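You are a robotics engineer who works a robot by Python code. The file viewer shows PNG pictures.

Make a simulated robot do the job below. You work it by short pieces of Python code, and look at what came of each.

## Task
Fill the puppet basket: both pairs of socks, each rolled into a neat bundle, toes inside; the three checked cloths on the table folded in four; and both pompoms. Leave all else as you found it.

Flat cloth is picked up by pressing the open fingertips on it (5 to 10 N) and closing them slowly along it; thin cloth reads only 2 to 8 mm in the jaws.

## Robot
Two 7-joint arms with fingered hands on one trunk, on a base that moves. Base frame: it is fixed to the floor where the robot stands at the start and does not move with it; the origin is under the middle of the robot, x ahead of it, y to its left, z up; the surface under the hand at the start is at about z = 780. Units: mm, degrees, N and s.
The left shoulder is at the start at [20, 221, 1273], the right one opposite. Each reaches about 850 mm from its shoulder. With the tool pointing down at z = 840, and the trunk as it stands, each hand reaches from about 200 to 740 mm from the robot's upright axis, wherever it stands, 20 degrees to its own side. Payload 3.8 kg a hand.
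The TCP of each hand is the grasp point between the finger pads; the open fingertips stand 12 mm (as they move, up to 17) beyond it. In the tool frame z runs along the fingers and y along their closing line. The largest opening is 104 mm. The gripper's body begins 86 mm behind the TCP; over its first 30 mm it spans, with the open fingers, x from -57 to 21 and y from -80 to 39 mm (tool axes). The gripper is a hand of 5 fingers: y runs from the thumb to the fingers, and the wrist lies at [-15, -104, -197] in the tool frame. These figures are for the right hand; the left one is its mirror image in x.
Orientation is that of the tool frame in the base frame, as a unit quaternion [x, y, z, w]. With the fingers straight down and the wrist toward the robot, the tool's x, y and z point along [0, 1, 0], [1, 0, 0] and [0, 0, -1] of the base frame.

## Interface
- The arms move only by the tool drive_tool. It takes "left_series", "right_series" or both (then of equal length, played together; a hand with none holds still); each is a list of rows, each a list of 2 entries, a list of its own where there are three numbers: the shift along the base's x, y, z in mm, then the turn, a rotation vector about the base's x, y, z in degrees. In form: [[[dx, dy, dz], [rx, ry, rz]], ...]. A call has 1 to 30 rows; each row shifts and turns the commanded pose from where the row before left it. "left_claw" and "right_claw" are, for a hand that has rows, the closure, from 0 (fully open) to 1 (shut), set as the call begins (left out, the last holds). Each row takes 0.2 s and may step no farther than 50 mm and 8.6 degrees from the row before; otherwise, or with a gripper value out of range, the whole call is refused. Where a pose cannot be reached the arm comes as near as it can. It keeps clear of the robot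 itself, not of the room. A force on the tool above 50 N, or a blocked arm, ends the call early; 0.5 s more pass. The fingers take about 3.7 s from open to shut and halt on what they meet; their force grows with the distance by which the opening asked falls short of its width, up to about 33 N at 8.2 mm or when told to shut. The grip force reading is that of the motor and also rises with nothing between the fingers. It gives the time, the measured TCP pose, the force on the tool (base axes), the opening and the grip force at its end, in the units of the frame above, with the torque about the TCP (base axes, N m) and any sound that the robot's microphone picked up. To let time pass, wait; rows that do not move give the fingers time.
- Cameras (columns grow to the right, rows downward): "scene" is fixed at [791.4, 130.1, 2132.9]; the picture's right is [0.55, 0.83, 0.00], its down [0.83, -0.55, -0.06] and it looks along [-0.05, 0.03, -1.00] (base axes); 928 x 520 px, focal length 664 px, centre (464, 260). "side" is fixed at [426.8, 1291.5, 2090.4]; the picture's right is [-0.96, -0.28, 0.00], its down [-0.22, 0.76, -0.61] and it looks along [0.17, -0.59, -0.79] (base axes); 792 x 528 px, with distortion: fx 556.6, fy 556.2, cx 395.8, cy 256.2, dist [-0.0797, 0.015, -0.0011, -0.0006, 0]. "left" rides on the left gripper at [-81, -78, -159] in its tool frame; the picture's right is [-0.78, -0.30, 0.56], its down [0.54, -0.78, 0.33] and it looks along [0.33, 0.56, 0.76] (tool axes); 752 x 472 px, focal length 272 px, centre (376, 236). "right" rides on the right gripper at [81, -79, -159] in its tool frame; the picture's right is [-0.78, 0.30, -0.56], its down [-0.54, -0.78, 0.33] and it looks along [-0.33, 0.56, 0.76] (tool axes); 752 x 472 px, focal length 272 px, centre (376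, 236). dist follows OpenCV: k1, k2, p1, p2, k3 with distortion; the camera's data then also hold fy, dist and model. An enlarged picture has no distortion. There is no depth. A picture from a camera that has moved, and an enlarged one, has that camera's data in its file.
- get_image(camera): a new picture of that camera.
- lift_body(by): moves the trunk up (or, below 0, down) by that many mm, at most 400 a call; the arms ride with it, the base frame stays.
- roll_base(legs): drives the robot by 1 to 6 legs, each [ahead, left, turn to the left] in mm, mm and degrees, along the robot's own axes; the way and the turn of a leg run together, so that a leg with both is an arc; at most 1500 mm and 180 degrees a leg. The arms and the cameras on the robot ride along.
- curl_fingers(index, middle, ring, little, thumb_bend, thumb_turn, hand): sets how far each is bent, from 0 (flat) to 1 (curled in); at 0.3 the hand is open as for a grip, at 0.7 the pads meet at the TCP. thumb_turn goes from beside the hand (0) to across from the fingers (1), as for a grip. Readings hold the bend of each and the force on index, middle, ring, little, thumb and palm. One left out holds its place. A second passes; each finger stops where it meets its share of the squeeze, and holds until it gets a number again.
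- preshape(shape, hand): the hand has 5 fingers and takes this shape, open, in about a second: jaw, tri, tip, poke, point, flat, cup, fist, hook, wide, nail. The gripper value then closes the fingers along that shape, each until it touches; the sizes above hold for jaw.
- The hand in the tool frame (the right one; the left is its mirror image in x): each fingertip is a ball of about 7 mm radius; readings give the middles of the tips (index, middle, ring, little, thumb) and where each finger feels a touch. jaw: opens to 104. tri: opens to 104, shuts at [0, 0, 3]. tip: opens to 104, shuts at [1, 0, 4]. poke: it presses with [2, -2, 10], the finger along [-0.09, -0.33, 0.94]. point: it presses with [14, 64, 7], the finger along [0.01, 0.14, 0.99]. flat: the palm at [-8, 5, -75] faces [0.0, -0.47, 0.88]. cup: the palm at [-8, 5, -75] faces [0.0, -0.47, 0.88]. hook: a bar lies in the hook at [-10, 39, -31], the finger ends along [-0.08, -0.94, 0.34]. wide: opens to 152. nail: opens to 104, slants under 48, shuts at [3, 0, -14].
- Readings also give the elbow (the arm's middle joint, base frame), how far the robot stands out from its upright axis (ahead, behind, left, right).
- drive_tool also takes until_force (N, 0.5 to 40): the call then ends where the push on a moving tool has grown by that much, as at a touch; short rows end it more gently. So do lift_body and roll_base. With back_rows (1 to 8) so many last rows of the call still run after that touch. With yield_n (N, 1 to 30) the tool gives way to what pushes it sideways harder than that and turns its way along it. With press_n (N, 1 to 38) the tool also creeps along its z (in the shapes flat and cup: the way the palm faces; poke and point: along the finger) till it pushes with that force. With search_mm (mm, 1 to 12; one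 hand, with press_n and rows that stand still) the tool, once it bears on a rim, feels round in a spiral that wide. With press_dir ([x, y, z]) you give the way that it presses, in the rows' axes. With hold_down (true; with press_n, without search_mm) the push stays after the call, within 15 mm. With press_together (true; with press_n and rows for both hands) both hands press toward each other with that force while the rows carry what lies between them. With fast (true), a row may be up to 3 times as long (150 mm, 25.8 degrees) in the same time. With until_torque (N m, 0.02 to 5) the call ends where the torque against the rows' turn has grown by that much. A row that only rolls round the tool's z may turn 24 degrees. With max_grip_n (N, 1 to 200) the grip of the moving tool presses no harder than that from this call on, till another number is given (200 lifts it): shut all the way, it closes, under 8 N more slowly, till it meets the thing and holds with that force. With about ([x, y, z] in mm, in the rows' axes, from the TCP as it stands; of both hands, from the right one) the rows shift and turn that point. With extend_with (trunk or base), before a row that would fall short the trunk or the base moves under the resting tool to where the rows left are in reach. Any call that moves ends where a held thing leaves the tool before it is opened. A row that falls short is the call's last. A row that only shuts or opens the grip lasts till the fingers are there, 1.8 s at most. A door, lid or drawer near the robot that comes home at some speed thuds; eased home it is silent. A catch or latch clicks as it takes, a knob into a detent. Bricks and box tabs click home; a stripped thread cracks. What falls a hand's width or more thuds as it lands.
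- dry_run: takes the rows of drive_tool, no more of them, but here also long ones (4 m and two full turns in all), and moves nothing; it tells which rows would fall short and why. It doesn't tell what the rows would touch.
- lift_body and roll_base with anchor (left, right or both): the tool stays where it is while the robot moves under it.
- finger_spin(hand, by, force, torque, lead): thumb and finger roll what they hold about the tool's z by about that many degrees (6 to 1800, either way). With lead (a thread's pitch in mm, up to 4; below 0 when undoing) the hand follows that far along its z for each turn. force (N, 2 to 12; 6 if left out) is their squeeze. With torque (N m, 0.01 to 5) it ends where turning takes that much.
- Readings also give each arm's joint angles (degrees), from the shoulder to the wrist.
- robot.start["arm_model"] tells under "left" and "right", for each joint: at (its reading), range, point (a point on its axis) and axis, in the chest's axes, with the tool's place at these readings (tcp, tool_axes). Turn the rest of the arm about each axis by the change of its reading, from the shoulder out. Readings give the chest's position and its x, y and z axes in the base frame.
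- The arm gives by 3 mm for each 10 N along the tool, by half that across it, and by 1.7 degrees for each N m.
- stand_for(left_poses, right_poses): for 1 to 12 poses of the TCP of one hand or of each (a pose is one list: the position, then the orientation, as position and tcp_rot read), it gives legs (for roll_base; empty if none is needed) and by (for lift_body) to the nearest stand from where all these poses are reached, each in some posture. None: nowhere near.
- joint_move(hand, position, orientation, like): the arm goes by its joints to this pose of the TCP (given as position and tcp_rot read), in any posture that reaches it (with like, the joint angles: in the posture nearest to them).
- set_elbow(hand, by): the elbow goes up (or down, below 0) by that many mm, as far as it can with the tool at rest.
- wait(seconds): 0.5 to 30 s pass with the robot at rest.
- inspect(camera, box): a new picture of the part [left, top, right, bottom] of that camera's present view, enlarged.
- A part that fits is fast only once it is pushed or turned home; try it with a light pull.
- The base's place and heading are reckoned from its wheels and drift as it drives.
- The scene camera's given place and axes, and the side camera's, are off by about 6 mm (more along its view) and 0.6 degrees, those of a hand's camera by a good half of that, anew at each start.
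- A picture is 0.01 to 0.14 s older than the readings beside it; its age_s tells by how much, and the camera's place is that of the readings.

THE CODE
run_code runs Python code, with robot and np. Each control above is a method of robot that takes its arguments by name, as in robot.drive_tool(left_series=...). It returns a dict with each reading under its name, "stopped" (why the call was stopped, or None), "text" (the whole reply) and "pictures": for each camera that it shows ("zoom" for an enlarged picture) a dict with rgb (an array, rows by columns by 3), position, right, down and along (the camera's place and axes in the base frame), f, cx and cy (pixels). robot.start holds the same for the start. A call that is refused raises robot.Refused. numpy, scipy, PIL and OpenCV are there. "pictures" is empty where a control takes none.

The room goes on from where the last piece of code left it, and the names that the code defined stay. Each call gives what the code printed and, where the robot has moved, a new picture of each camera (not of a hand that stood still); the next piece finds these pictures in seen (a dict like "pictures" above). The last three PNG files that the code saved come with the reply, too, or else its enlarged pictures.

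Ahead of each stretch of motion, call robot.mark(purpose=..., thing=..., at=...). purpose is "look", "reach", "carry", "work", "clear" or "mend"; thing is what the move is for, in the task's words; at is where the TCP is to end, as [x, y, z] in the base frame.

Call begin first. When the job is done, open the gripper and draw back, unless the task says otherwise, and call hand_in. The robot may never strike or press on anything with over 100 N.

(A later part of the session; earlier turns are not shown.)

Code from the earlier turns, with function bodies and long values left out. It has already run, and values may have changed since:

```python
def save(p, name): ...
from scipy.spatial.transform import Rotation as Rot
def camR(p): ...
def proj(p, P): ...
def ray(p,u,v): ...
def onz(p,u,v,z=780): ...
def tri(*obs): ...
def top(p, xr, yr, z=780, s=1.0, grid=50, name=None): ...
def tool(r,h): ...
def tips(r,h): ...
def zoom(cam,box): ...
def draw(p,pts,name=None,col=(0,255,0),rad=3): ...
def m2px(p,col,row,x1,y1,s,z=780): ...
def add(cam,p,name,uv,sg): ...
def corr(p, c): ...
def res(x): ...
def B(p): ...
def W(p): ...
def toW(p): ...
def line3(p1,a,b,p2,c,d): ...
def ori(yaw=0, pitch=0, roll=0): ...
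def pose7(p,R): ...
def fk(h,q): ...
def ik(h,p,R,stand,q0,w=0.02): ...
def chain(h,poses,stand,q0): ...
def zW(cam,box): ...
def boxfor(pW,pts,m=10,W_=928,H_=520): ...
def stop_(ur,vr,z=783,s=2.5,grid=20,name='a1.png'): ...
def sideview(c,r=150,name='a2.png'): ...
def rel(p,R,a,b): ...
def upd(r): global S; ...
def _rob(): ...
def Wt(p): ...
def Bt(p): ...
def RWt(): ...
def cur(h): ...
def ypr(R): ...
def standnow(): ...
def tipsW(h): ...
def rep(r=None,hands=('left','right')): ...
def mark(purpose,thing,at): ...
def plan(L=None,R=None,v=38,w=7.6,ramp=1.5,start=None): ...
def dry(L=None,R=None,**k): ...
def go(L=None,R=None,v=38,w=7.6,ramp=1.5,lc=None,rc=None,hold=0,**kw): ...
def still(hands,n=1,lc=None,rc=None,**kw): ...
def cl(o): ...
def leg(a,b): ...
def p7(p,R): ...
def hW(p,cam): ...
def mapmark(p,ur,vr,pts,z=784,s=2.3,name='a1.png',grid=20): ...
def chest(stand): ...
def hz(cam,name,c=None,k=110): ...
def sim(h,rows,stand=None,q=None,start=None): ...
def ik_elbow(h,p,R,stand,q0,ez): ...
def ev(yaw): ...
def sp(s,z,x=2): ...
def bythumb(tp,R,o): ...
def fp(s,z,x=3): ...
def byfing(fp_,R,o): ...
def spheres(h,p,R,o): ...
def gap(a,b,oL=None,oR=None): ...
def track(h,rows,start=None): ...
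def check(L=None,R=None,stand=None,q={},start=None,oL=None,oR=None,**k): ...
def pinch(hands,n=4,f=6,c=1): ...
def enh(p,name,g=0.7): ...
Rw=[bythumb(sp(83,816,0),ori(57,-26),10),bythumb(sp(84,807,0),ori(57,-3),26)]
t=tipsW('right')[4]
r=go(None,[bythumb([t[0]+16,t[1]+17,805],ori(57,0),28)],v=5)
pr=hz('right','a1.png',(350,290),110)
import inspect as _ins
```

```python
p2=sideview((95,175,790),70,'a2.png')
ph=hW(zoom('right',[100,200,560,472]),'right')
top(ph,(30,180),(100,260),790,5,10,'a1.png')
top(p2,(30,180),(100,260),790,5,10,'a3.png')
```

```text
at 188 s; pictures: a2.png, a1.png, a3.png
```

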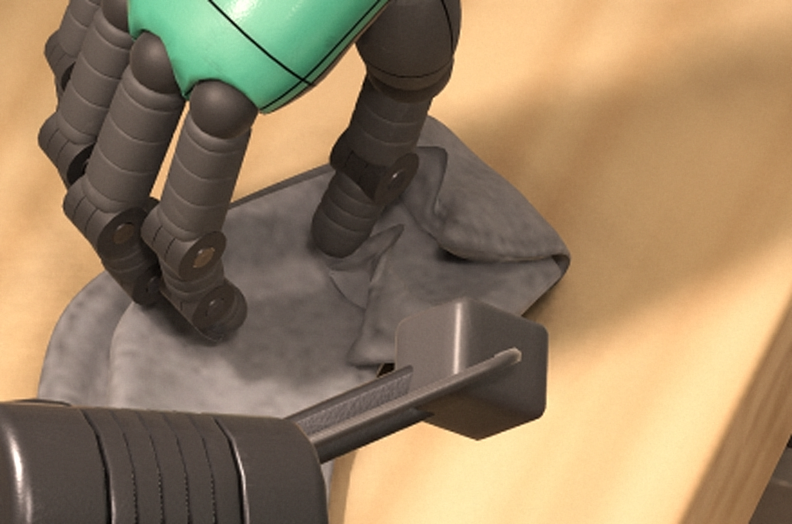

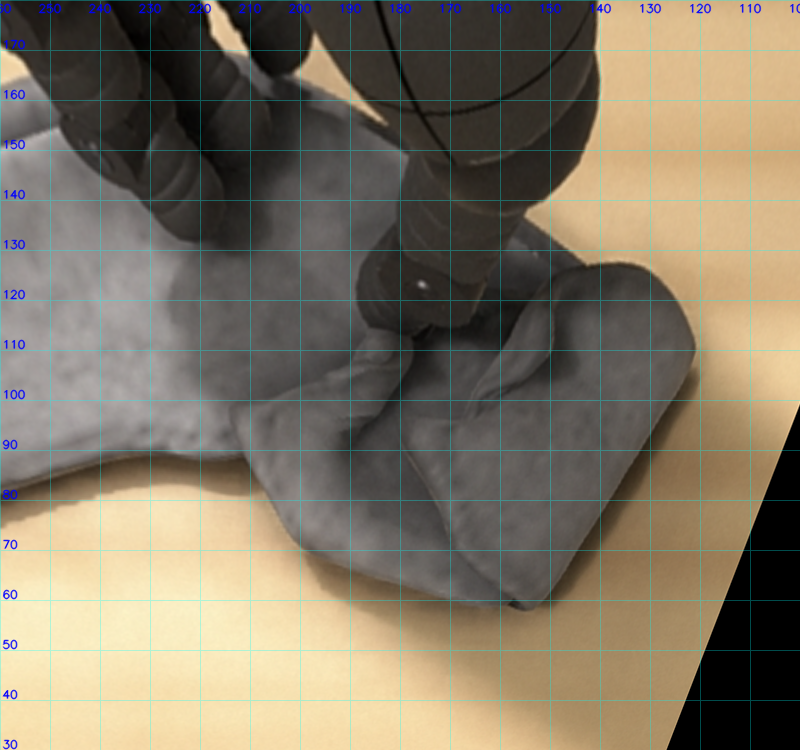

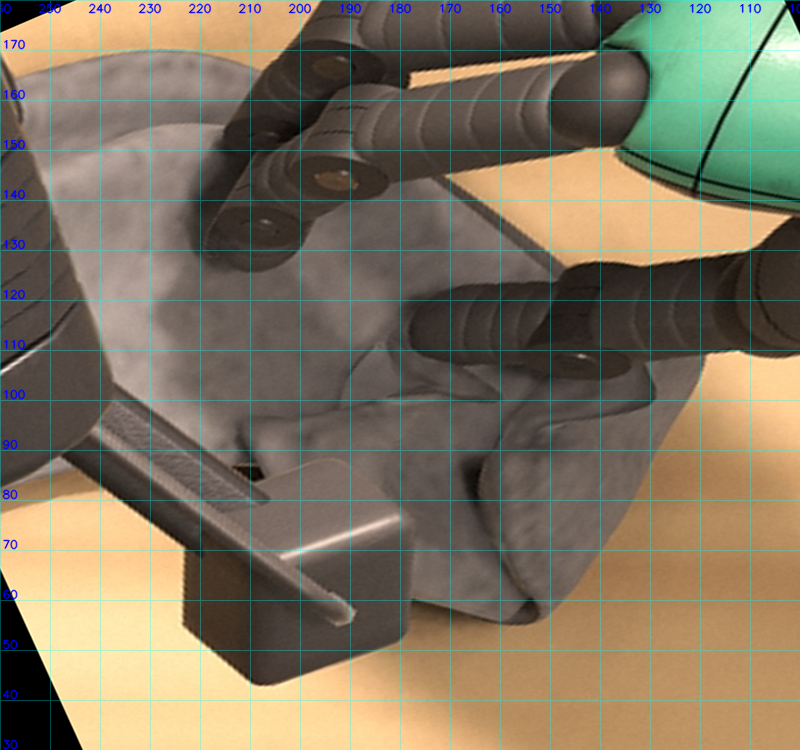

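```python
F=np.array([83.5,137.5,0]); y=58; e,n_=ev(y); o=32
Rw=[bythumb(fp(48,820),ori(y,2),30), bythumb(fp(18,826),ori(y,8),o), bythumb(fp(-8,818),ori(y,22),o), bythumb(fp(-11,790),ori(y,28),o)]
Lw=[(np.array([120,530,875.]),ori(-25,2,0))]
print(check(Lw,Rw,v=14,oR=o))
for w_ in Rw: print(w_[0].round(1), (w_[0]+w_[1].apply([6,o/2+7.5,4])).round(1))
```

```text
Traceback (most recent call last):
  File "code76", line 4, in <module>
    print(check(Lw,Rw,v=14,oR=o))
          ~~~~~^^^^^^^^^^^^^^^^^
  File "code44", line 23, in check
    rows=plan(L,R,start=start,**k); ok=True; n=len(next(iter(rows.values())))
  File "code11", line 34, in plan
    n=len(next(iter(ways.values()))); assert all(len(x)==n for x in ways.values())
                                             ~~~^^^^^^^^^^^^^^^^^^^^^^^^^^^^^^^^^^
AssertionError
at 188 s; pictures: none, as the robot has not moved
```

```python
from scipy.spatial.transform import Slerp
def line(h,goal,n,start=None,fr=None):
    p0,R0=start if start else cur(h); p1,R1=goal
    sl=Slerp([0,1],Rot.concatenate([R0,R1])); fr=fr if fr is not None else [(i+1)/n for i in range(n)]
    return [(p0+(np.array(p1,float)-p0)*t, sl(t)) for t in fr]
Lw=line('left',(np.array([120,530,875.]),ori(-25,2,0)),4,fr=[0.25,0.55,0.8,1])
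print(check(Lw,Rw,v=14,oR=o))
for w_ in Rw: print(w_[0].round(1), (w_[0]+w_[1].apply([6,o/2+7.5,4])).round(1))
print(plan.__doc__)
```

```text
left 10 rows err 0.0 0.0 elbow v min 784.0 z min 999.0 wrist v min 520.0 z min 1058.0 cam z min 1021.0   
   q min [ 28.  46. -48. 125.  37. -68.  26.] max [ 35.  62. -39. 131.  42. -62.  32.] end [ 28.  62. -39. 131.  42. -62.  32.]
right 10 rows err 0.0 0.0 elbow v min -109.0 z min 984.0 wrist v min -18.0 z min 929.0 cam z min 907.0   
   q min [-19.  46. -28. 111.  65. -60. -74.] max [ 18.  61.   6. 120. 105. -45. -24.] end [-19.  46.   5. 111. 105. -48. -74.]
hand gap 157
True
[118.3 198.8 823.8] [125.7 222.  820.6]
[102.6 173.7 832.2] [110.1 197.1 831.6]
[ 87.7 149.8 829.6] [ 94.9 172.8 834.7]
[ 85.4 146.2 803.7] [ 92.3 168.5 811.2]
None
(L=None, R=None, v=38, w=7.6, ramp=1.5, start=None)
at 188 s; pictures: none, as the robot has not moved
```

```python
o=30
Rw=[bythumb(fp(48,820),ori(y,2),o), bythumb(fp(18,826),ori(y,8),o), bythumb(fp(-9,817),ori(y,22),o), bythumb(fp(-12,790),ori(y,28),o)]
mark('reach','grey socks',Rw[-1][0])
r=go(Lw,Rw,v=14,rc=cl(o)); rep(r); print(tipsW('right').round(1))
p2=sideview((95,165,790),70,'a2.png'); p3=hz('right','a3.png',k=90)
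```

```text
> left joints allow a turn about the tool's z of: [210.0, -70.0]
  > right joints allow a turn about the tool's z of: [20.0, -150.0]
  > stops so far: 1
left [119.6 530.2 874.6] ypr [-25.    2.1   0.2] open 25.8 grip 0.2 F [ 0.4 -0.5  0.3] ff [0.0, 0.0, 0.0, 0.1, 0.1, 0.0] elbow [-195.  834. 1043.] q [ 28.  61. -39. 130.  42. -63.  31.]
right [ 84.2 144.5 803.3] ypr [57.8 27.9 -0.1] open 30.8 grip 0.1 F [0.1 0.5 0.6] ff [0.1, 0.1, 0.0, 0.0, 0.8, 0.0] elbow [-316.  -84. 1002.] q [-19.  51.   3. 111. 110. -43. -76.]
t 190.1 stand [-3.1020e+02  3.6500e+02  6.0000e-01  1.1837e+03]
[[ 91.1 166.6 810.1]
 [104.9 156.5 810.1]
 [118.3 146.8 814.5]
 [129.1 135.7 825.4]
 [ 74.3 129.6 791.1]]
at 190 s; pictures: scene, right, left, side, a2.png, a3.png
```

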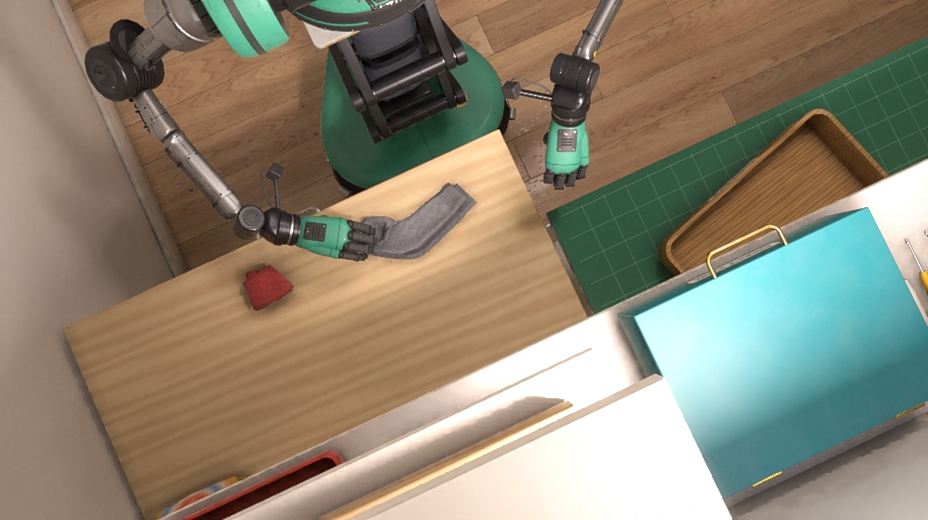

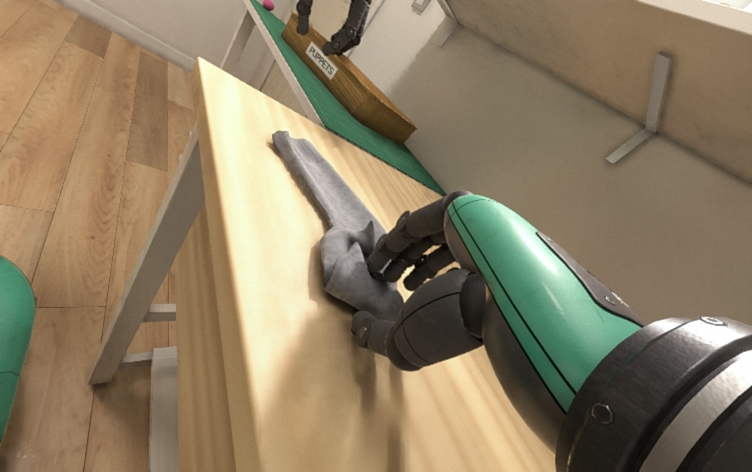

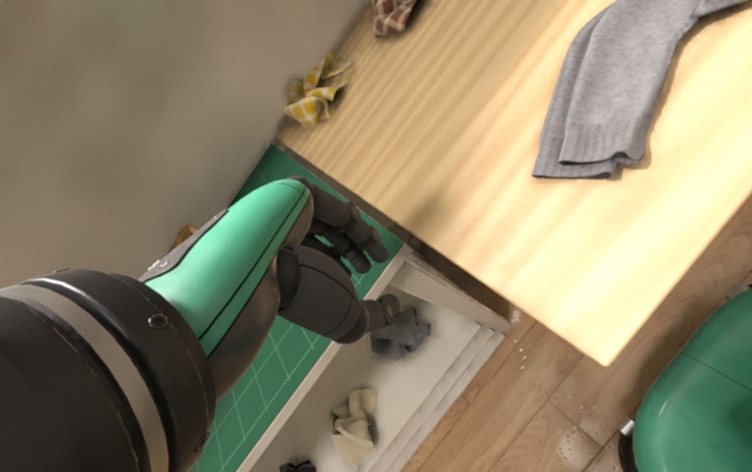

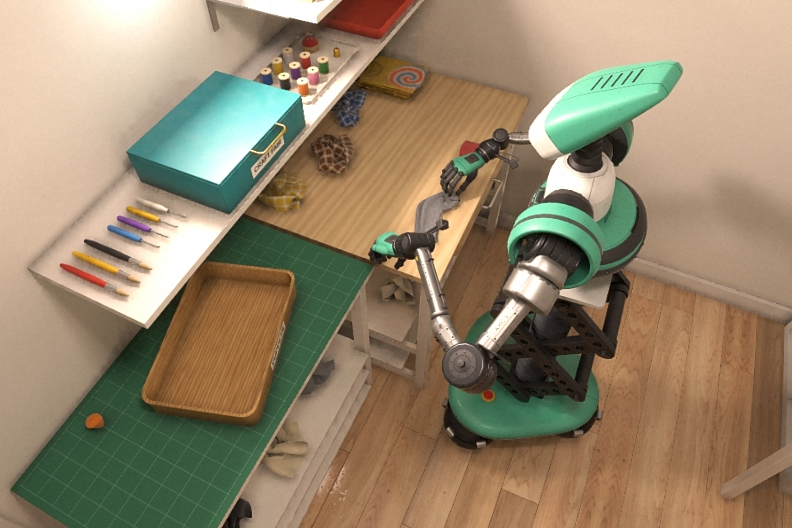

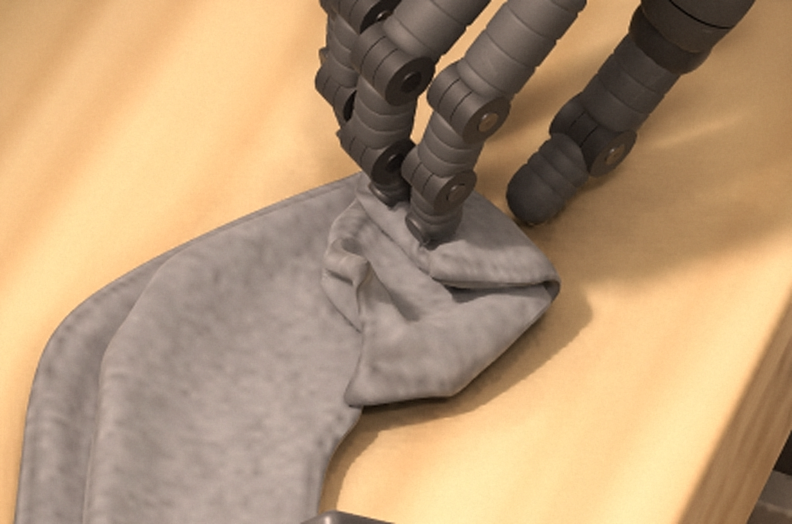

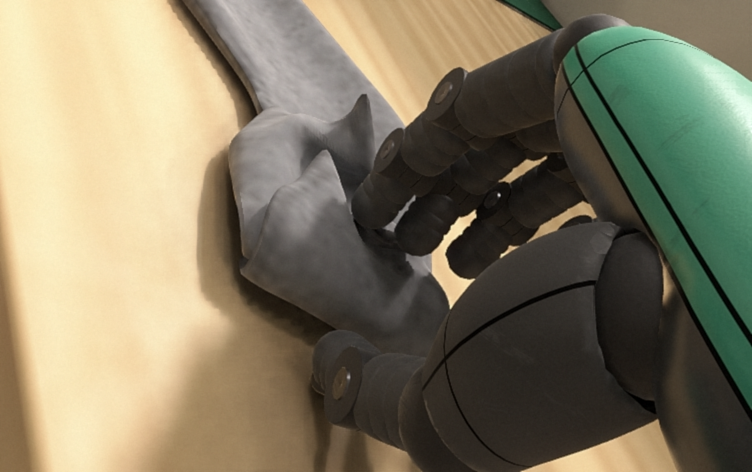

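```python
Rw=[bythumb(fp(7,790.3),ori(y,25),2)]
r=go(None,Rw,v=1.3,ramp=0.5,rc=1,hold=2); rep(r,['right']); print(tipsW('right').round(1))
p2=sideview((95,165,790),70,'a2.png'); p3=hz('right','a3.png',k=90)
```

```text
> right joints allow a turn about the tool's z of: [20.0, -160.0]
  > stops so far: 1
right [ 87.5 151.2 799.1] ypr [58.2 25.   0.2] open 0.0 grip 32.8 F [-0.2  1.   5.3] ff [0.1, 0.0, 0.1, 0.0, 0.1, 0.0] elbow [-303.  -91. 1007.] q [-16.  53.  -1. 112. 106. -42. -71.]
t 192.4 stand [-3.1020e+02  3.6500e+02  6.0000e-01  1.1837e+03]
[[ 85.2 159.  796.3]
 [ 99.9 148.7 795.4]
 [111.  137.5 799.1]
 [120.7 125.1 811.1]
 [ 86.  147.4 792.5]]
at 193 s; pictures: scene, right, side, a2.png, a3.png
```

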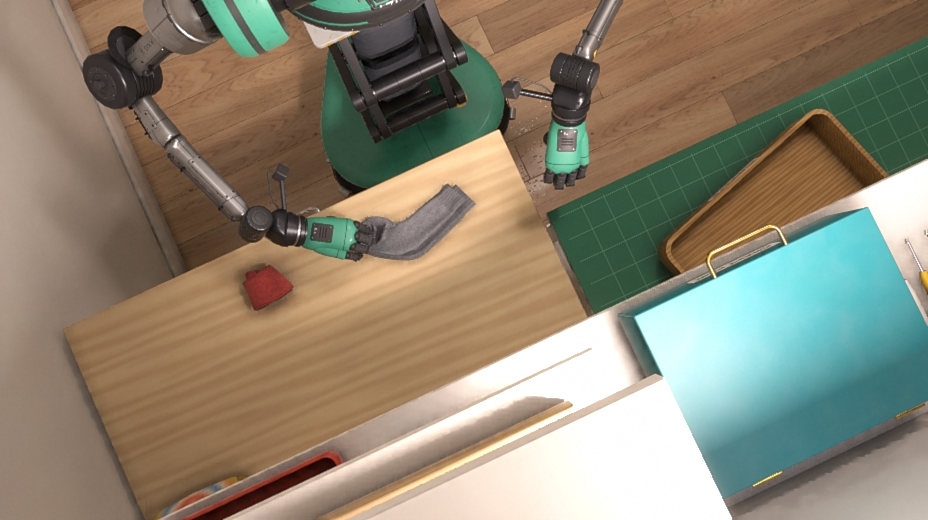

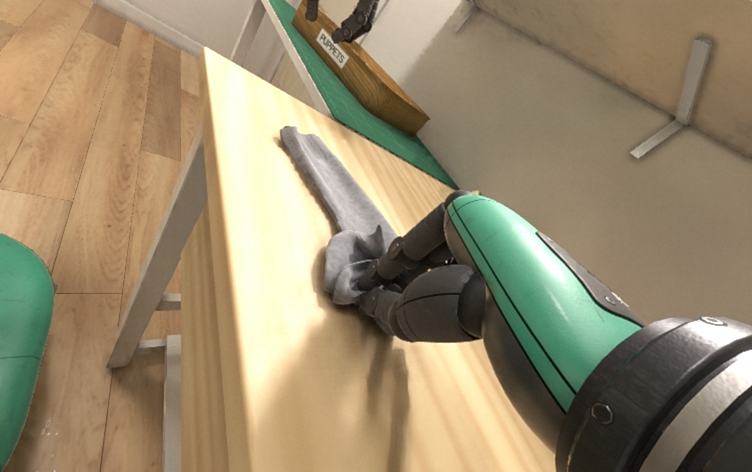

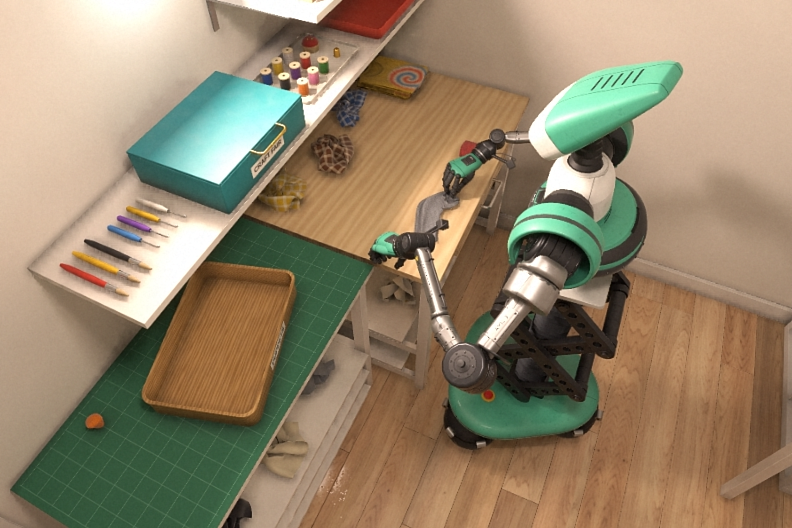

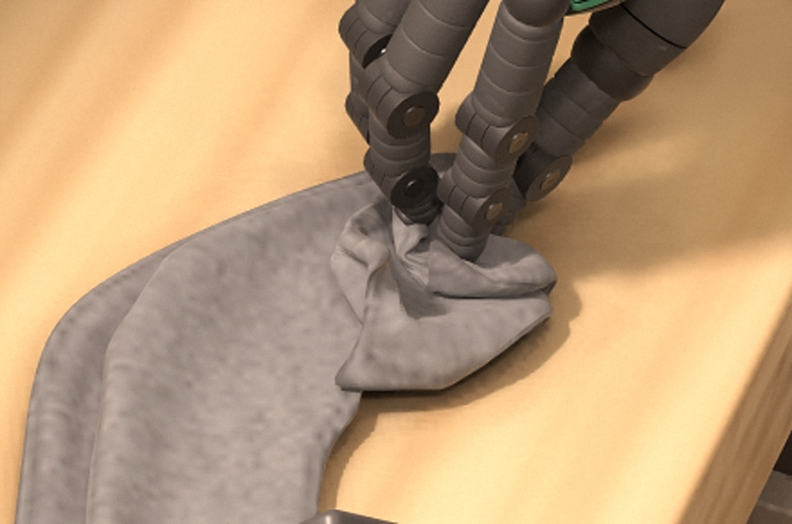

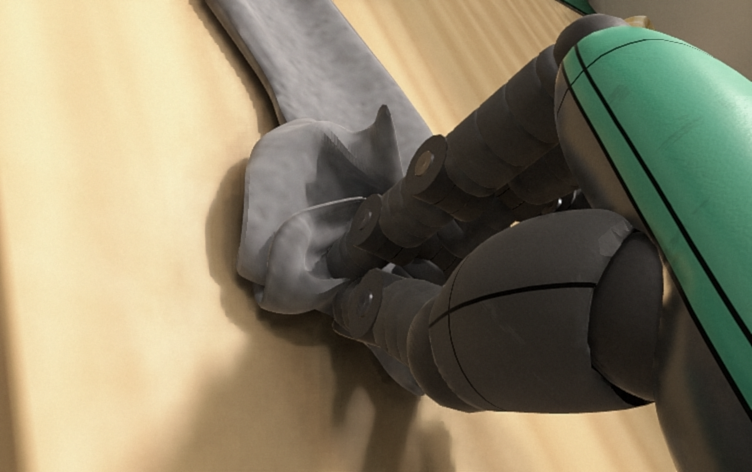

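```python
Rw=[(fp(21,819,3),ori(60,7)),(fp(44,838,4),ori(65,-15))]
Rw2=[(fp(66,832,6),ori(69,-33)),(fp(78,820,7),ori(72,-45))]
print(check(None,Rw+Rw2,v=12))
mark('work','grey socks',Rw2[-1][0])
r=go(None,Rw,v=12); rep(r,['right'])
p2=sideview((105,185,800),75,'a2.png'); p3=hz('right','a3.png',k=110)
```

```text
right 11 rows err 0.0 0.0 elbow v min -111.0 z min 996.0 wrist v min -3.0 z min 944.0 cam z min 919.0   
   q min [ -16.   29.  -55.   96.   48. -107.  -67.] max [ 49.  62.  -2. 119. 104. -41. -21.] end [  49.   29.  -55.   96.   48. -107.  -21.]
hand gap 169
True
  > right joints allow a turn about the tool's z of: [140.0, -170.0]
  > stops so far: 1
right [103.8 176.  835.8] ypr [ 64.7 -15.2  -0.3] open 0.0 grip 33.1 F [0.2 0.2 0.2] ff [0.1, 0.0, 0.0, 0.0, 0.0, 0.1] elbow [-163.  -75. 1015.] q [ 31.  52. -35. 115.  65. -79. -23.]
t 194.4 stand [-3.1020e+02  3.6500e+02  6.0000e-01  1.1842e+03]
at 195 s; pictures: scene, right, side, a2.png, a3.png
```

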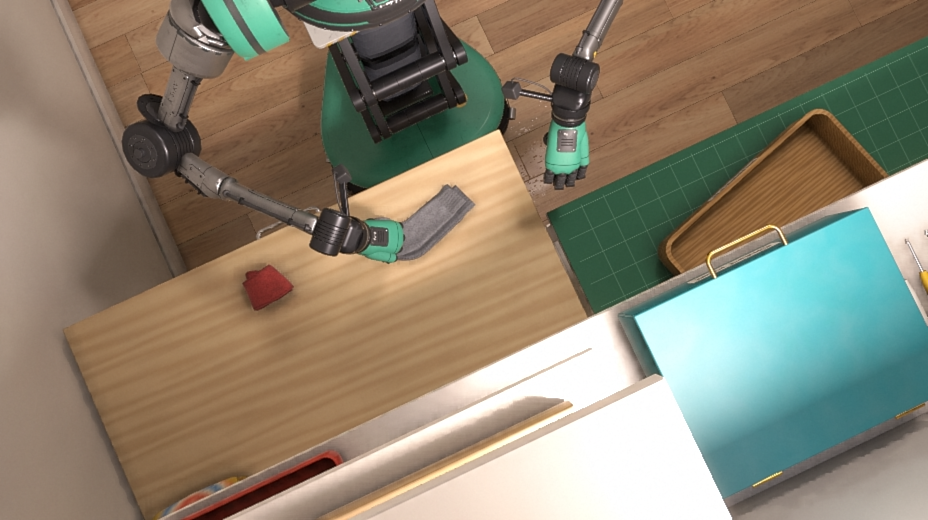

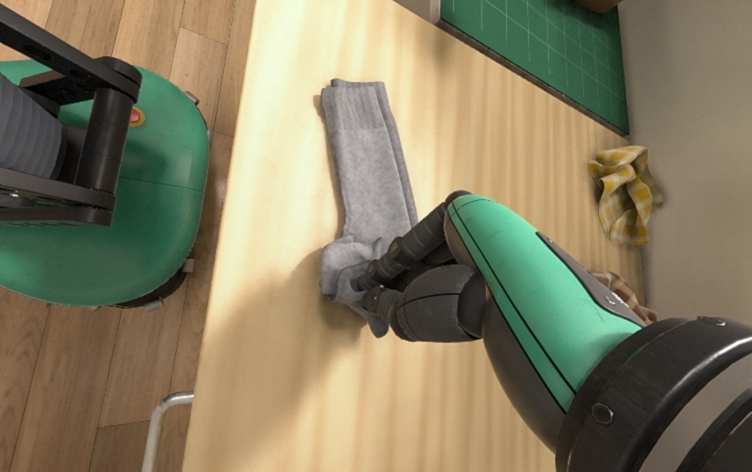

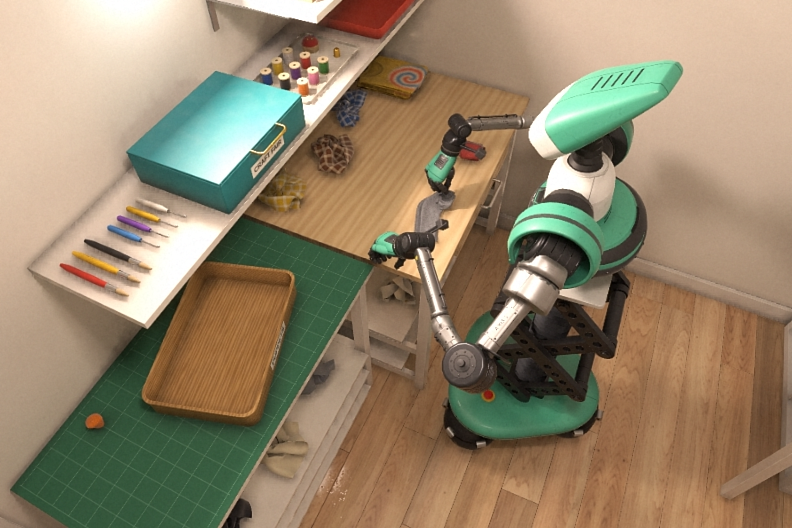

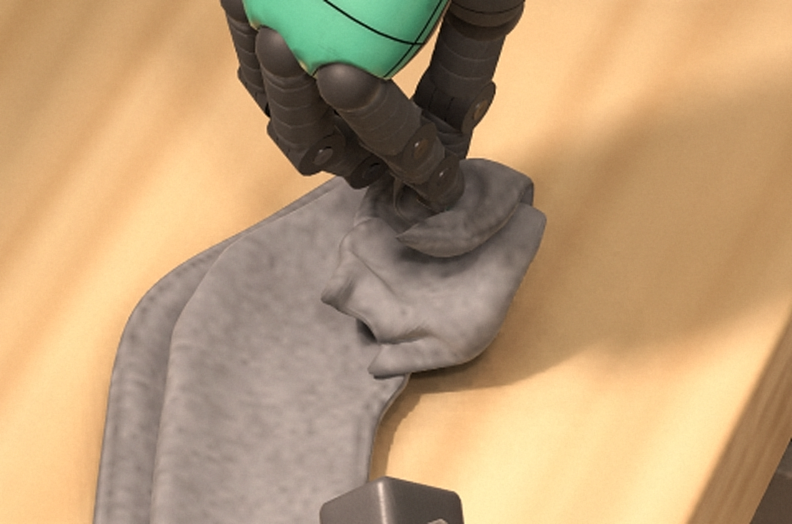

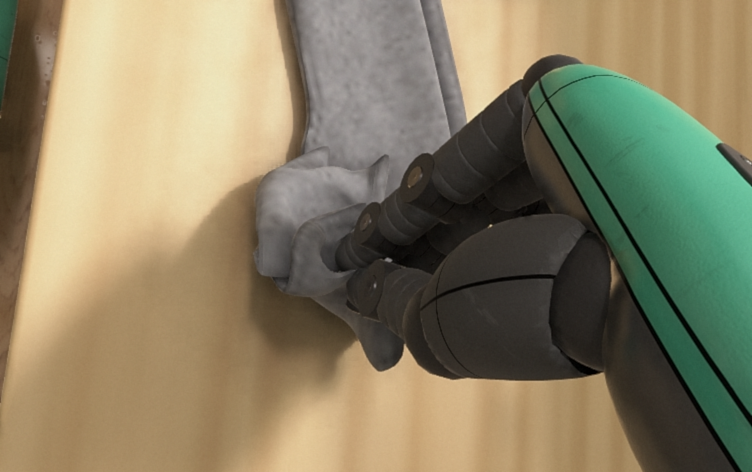

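```python
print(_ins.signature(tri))
def T2(a,b):
    q=tri([(p2,a),(p3,b)]) if len(_ins.signature(tri).parameters)==1 else tri(p2,a,p3,b)
    return q
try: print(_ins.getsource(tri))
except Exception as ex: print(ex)
for a,b in [((322,298),(387,155)),((372,372),(322,148)),((398,237),(365,204)),((545,215),(262,272)),((480,355),(258,180))]:
    print(T2(a,b))
```

```text
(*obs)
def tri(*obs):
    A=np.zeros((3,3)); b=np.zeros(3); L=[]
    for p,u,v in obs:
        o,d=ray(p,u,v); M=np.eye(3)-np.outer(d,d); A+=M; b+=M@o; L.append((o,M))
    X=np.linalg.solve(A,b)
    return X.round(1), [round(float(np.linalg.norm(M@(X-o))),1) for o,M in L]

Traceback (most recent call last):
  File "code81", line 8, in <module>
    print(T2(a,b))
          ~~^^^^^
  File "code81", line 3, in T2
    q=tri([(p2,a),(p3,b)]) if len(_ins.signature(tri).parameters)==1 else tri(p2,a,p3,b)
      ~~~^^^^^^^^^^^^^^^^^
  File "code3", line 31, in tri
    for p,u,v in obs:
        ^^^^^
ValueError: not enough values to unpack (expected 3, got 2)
at 195 s; pictures: none, as the robot has not moved
```

```python
def T2(a,b,pa=None,pb=None):
    X,er=tri((pa or p2,*a),(pb or p3,*b)); d=X-F; return X,er,'s,n',round(d@e),round(d@n_)
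for a,b in [((322,298),(387,155)),((372,372),(322,148)),((398,237),(365,204)),((545,215),(262,272)),((480,355),(258,180))]:
    print(T2(a,b))
```

```text
(array([117.8, 214.1, 810.6]), [1.0, 1.0], 's,n', 83, 12)
(array([ 99.8, 216.6, 789.8]), [0.5, 0.5], 's,n', 76, 28)
(array([103.9, 193.7, 822.4]), [1.3, 1.3], 's,n', 58, 12)
(array([ 69.1, 168.8, 822.7]), [1.5, 1.5], 's,n', 19, 29)
(array([ 73.7, 200.5, 793. ]), [1.0, 1.0], 's,n', 48, 42)
at 195 s; pictures: none, as the robot has not moved
```

```python
Rw2=[(fp(68,834,6),ori(69,-33)),(fp(82,821,7),ori(72,-45))]
r=go(None,Rw2,v=12); rep(r,['right']); print(tipsW('right').round(1))
p2=sideview((115,205,800),75,'a2.png'); p3=hz('right','a3.png',k=110)
```

```text
> right joints allow a turn about the tool's z of: [150.0, -90.0]
  > stops so far: 1
right [121.  211.5 821.1] ypr [ 72.3 -45.    0.5] open 0.0 grip 32.9 F [ 0.2 -0.4  0.1] ff [0.0, 0.0, 0.0, 0.0, 0.0, 0.0] elbow [ -64.   26. 1004.] q [  52.   29.  -57.   94.   50. -106.  -21.]
t 198.4 stand [-3.1020e+02  3.6500e+02  6.0000e-01  1.1841e+03]
[[114.9 213.2 814.9]
 [133.2 205.2 816.6]
 [146.9 203.4 820.4]
 [163.9 207.8 829.4]
 [120.4 207.  822.9]]
at 198 s; pictures: scene, right, side, a2.png, a3.png
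```

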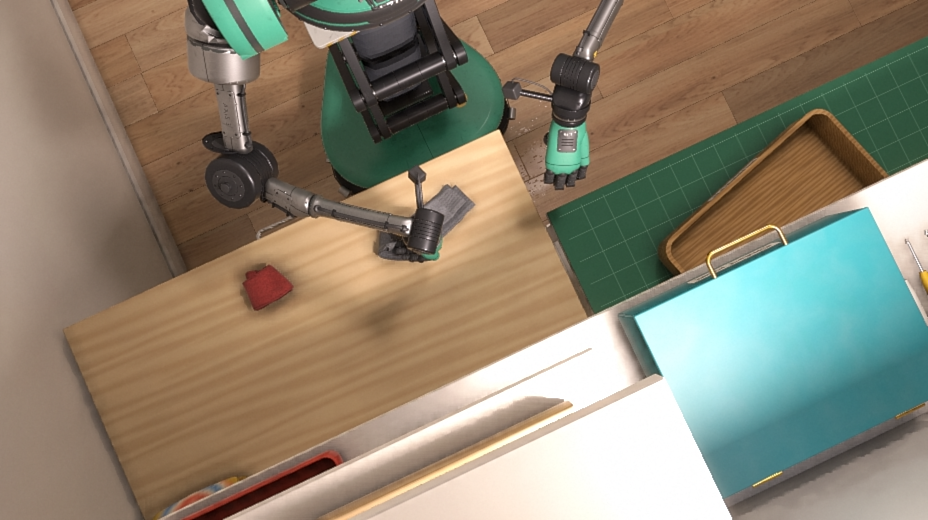

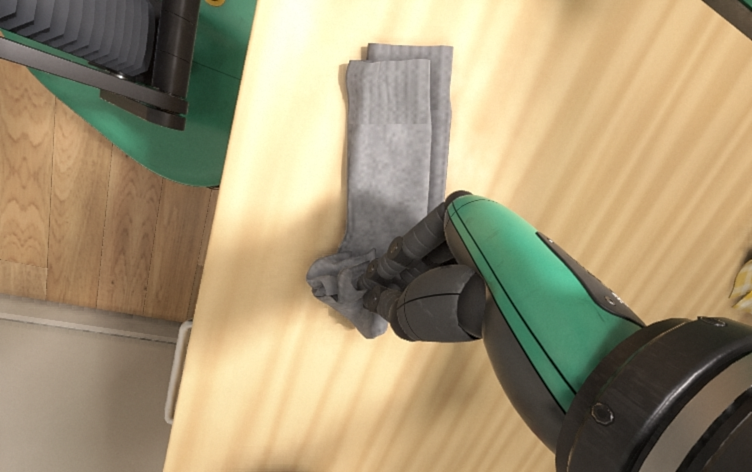

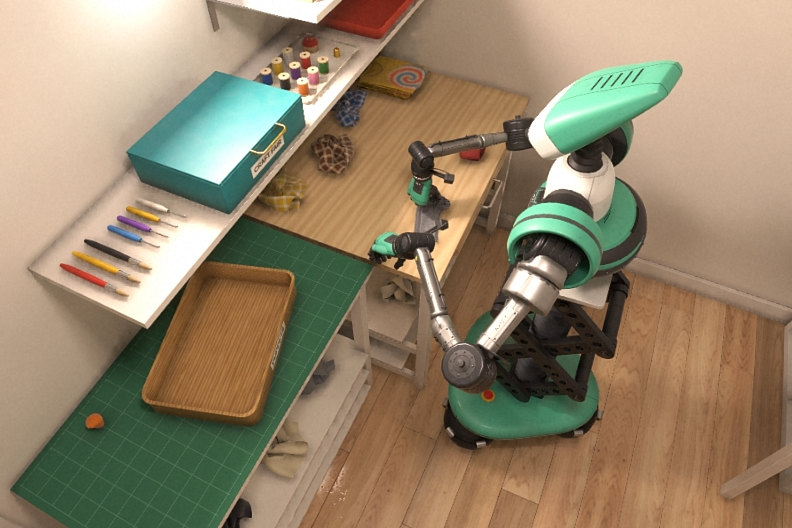

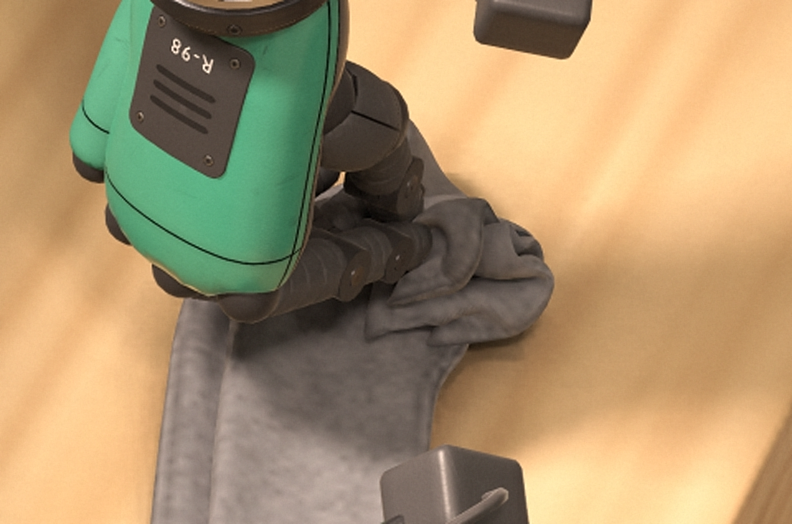

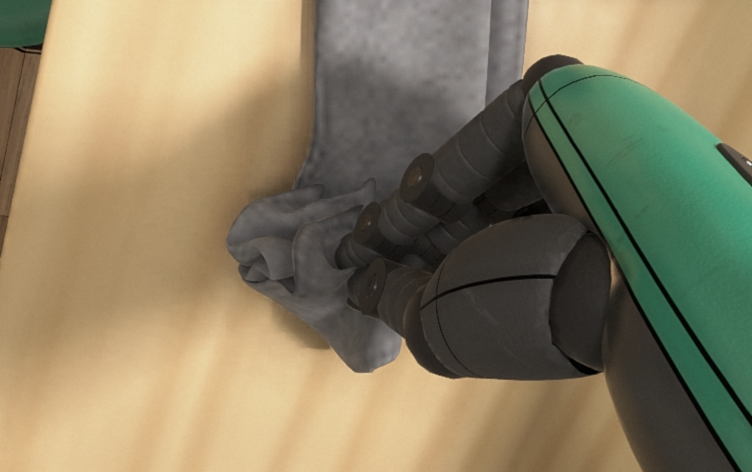

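```python
ph=hW(zoom('right',[280,215,440,360]),'right'); save(ph,'a3.png')
ps=sideview((95,205,805),38,'a2.png')
p1=stop_((30,190),(120,280),z=805,s=5,grid=20,name='a1.png')
```

```text
at 198 s; pictures: a3.png, a2.png, a1.png
```

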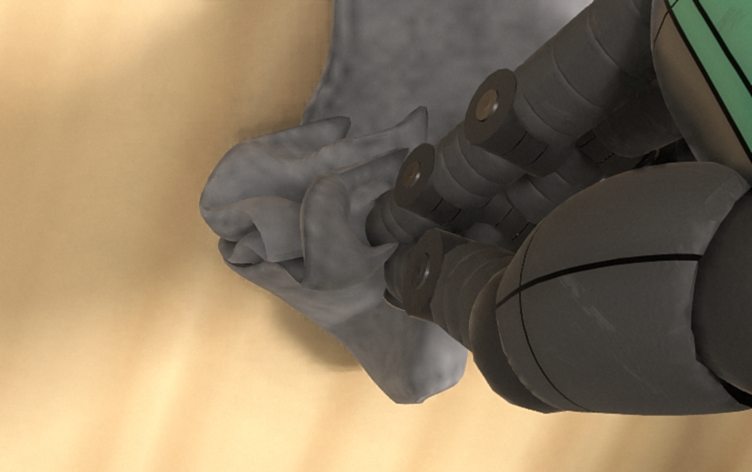

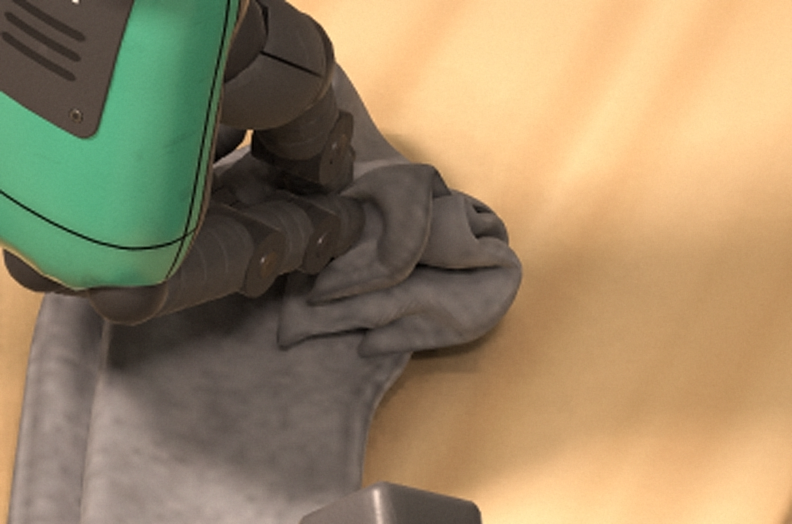

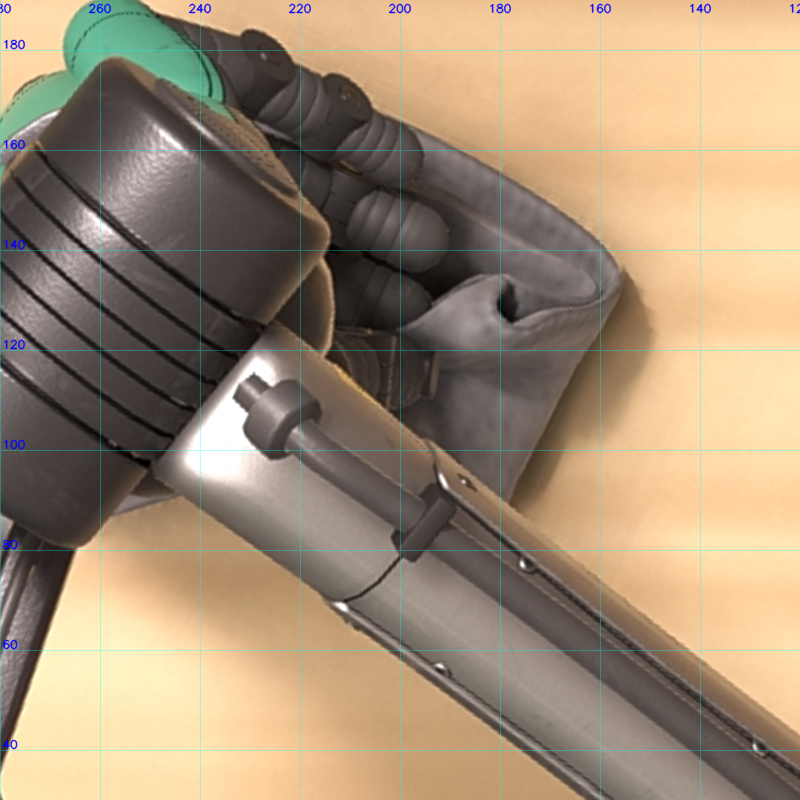

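```python
Rw=[(np.array([132,218,819.]),ori(82,-45))]
print(check(None,Rw,v=8))
r=go(None,Rw,v=8,ramp=1); rep(r,['right']); print(tipsW('right').round(1))
p3=hW(zoom('right',[280,205,450,360]),'right'); save(p3,'a3.png')
p2=sideview((110,210,805),48,'a2.png')
p1=stop_((30,190),(120,280),z=805,s=5,grid=20,name='a1.png')
```

```text
right 4 rows err 0.0 0.0 elbow v min 26.0 z min 1004.0 wrist v min 271.0 z min 1032.0 cam z min 987.0   
   q min [  52.   28.  -60.   94.   49. -106.  -29.] max [  53.   29.  -58.   95.   50. -105.  -21.] end [  53.   28.  -60.   94.   49. -105.  -29.]
hand gap 166
True
  > right joints allow a turn about the tool's z of: [80.0, -90.0]
  > stops so far: 1
right [132.  217.7 818.7] ypr [ 82.  -44.6  -0.2] open 0.0 grip 32.6 F [ 0.1 -0.2  0.3] ff [0.1, 0.0, 0.1, 0.1, 0.0, 0.1] elbow [ -59.   31. 1007.] q [  53.   28.  -60.   94.   49. -104.  -29.]
t 199.4 stand [-3.1020e+02  3.6500e+02  6.0000e-01  1.1842e+03]
[[125.5 218.6 813.5]
 [145.2 213.7 814.3]
 [159.  214.3 818.2]
 [174.8 221.6 827.5]
 [132.9 214.2 819.3]]
at 199 s; pictures: scene, right, side, a3.png, a2.png, a1.png
```

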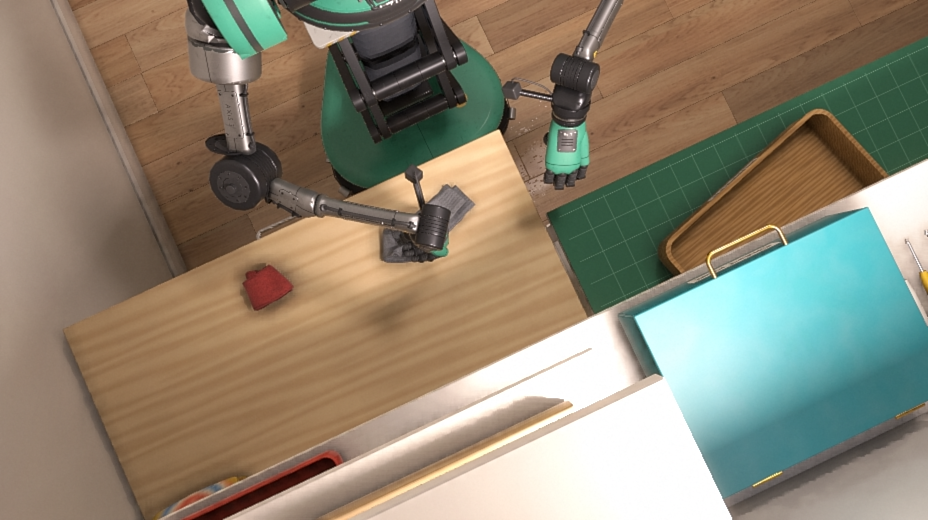

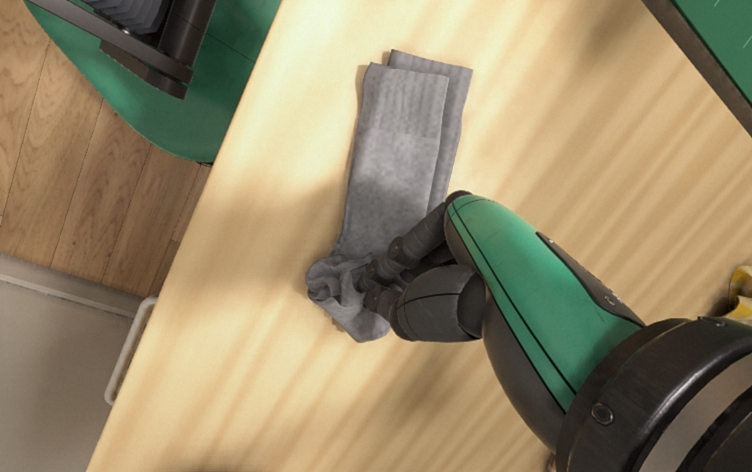

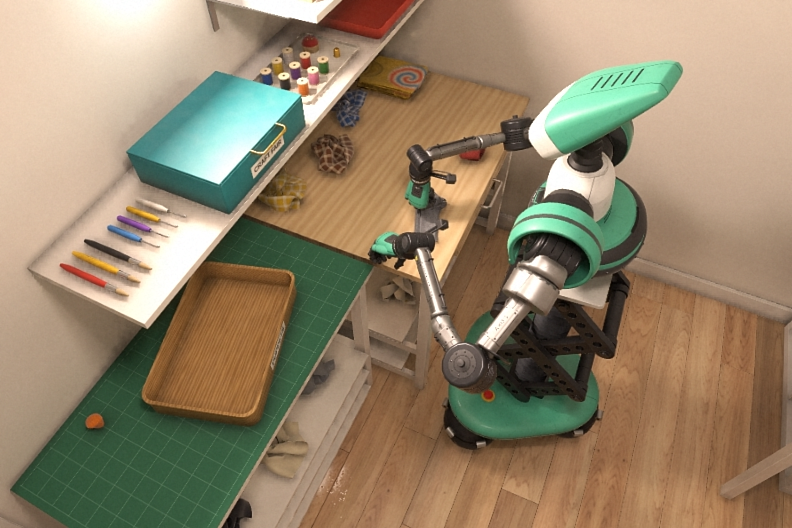

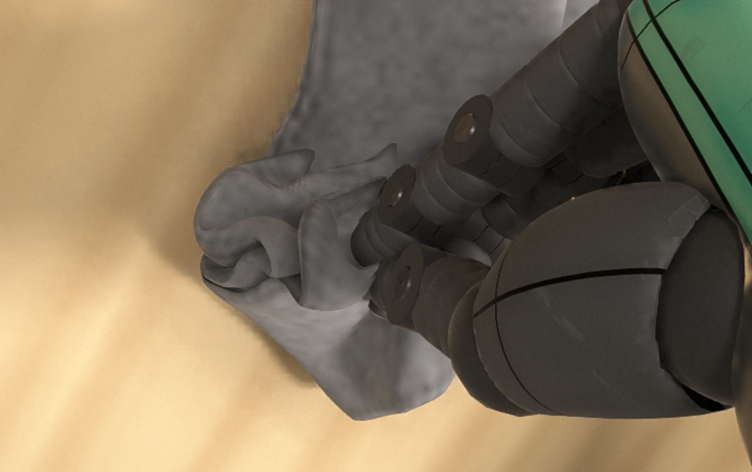

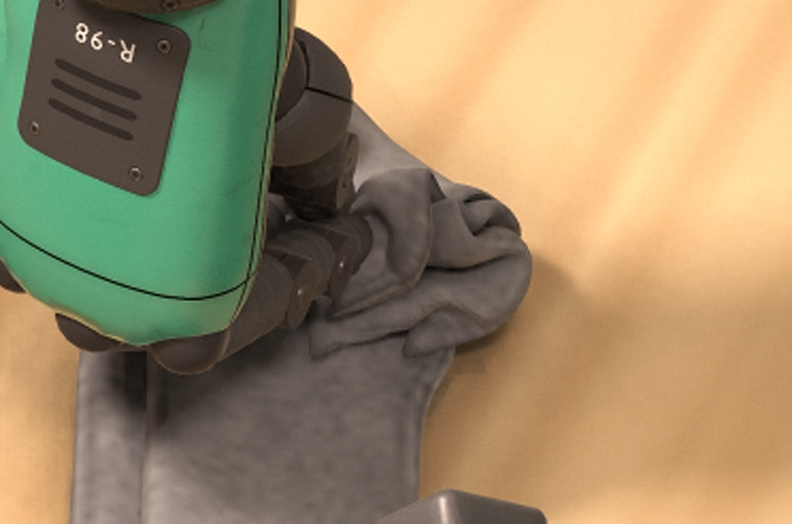

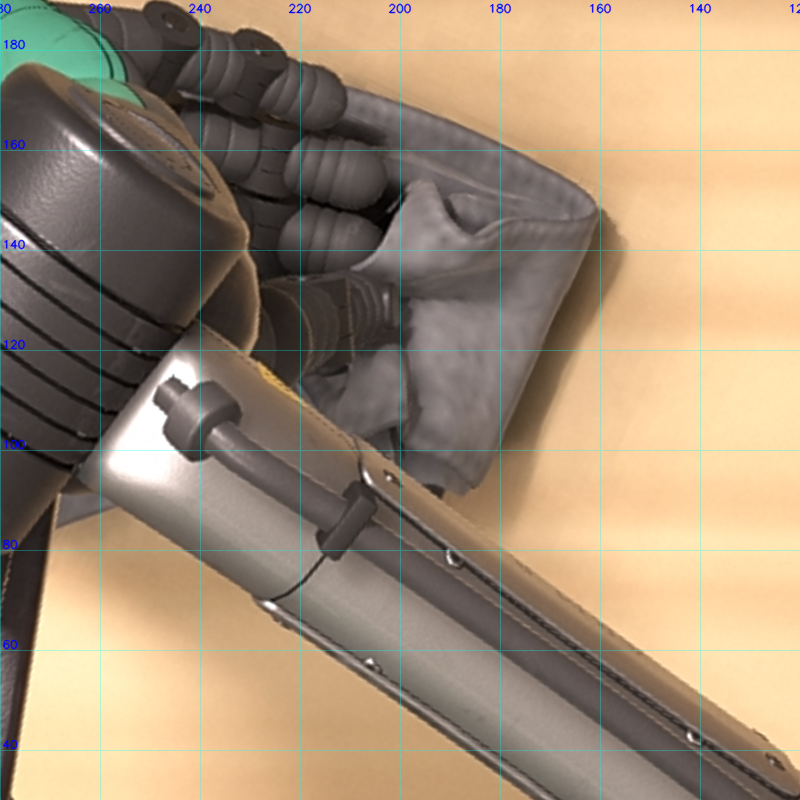

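```python
Rw=[bythumb((131,212,817),ori(79,-26),12), bythumb((130,211,811),ori(75,-4),32)]
print(check(None,Rw,v=8,w=5,oR=32))
r=go(None,Rw,v=8,w=5,ramp=1,rc=cl(34)); rep(r,['right']); print(tipsW('right').round(1))
p3=hW(zoom('right',[240,205,450,380]),'right'); save(p3,'a3.png')
p2=sideview((120,210,805),55,'a2.png')
p1=stop_((30,190),(120,280),z=805,s=5,grid=20,name='a1.png')
```

```text
right 10 rows err 0.0 0.0 elbow v min -42.0 z min 988.0 wrist v min 143.0 z min 1016.0 cam z min 976.0   
   q min [  32.   29.  -59.   95.   50. -103.  -39.] max [ 52.  43. -37. 105.  70. -72. -29.] end [ 32.  43. -37. 105.  70. -72. -39.]
hand gap 174
True
  > right joints allow a turn about the tool's z of: [150.0, -150.0]
  > stops so far: 1
right [136.2 233.7 812.6] ypr [74.7 -4.5 -0. ] open 35.7 grip 0.0 F [ 0.  -0.1  0.4] ff [0.1, 0.0, 0.0, 0.0, 0.0, 0.0] elbow [-144.  -41.  988.] q [ 32.  43. -37. 105.  69. -72. -38.]
t 201.8 stand [-3.1020e+02  3.6500e+02  6.0000e-01  1.1841e+03]
[[136.4 257.7 807. ]
 [153.7 253.6 808.6]
 [169.3 249.2 810.7]
 [184.1 249.9 822.9]
 [128.7 208.7 812. ]]
at 202 s; pictures: scene, right, side, a3.png, a2.png, a1.png
```

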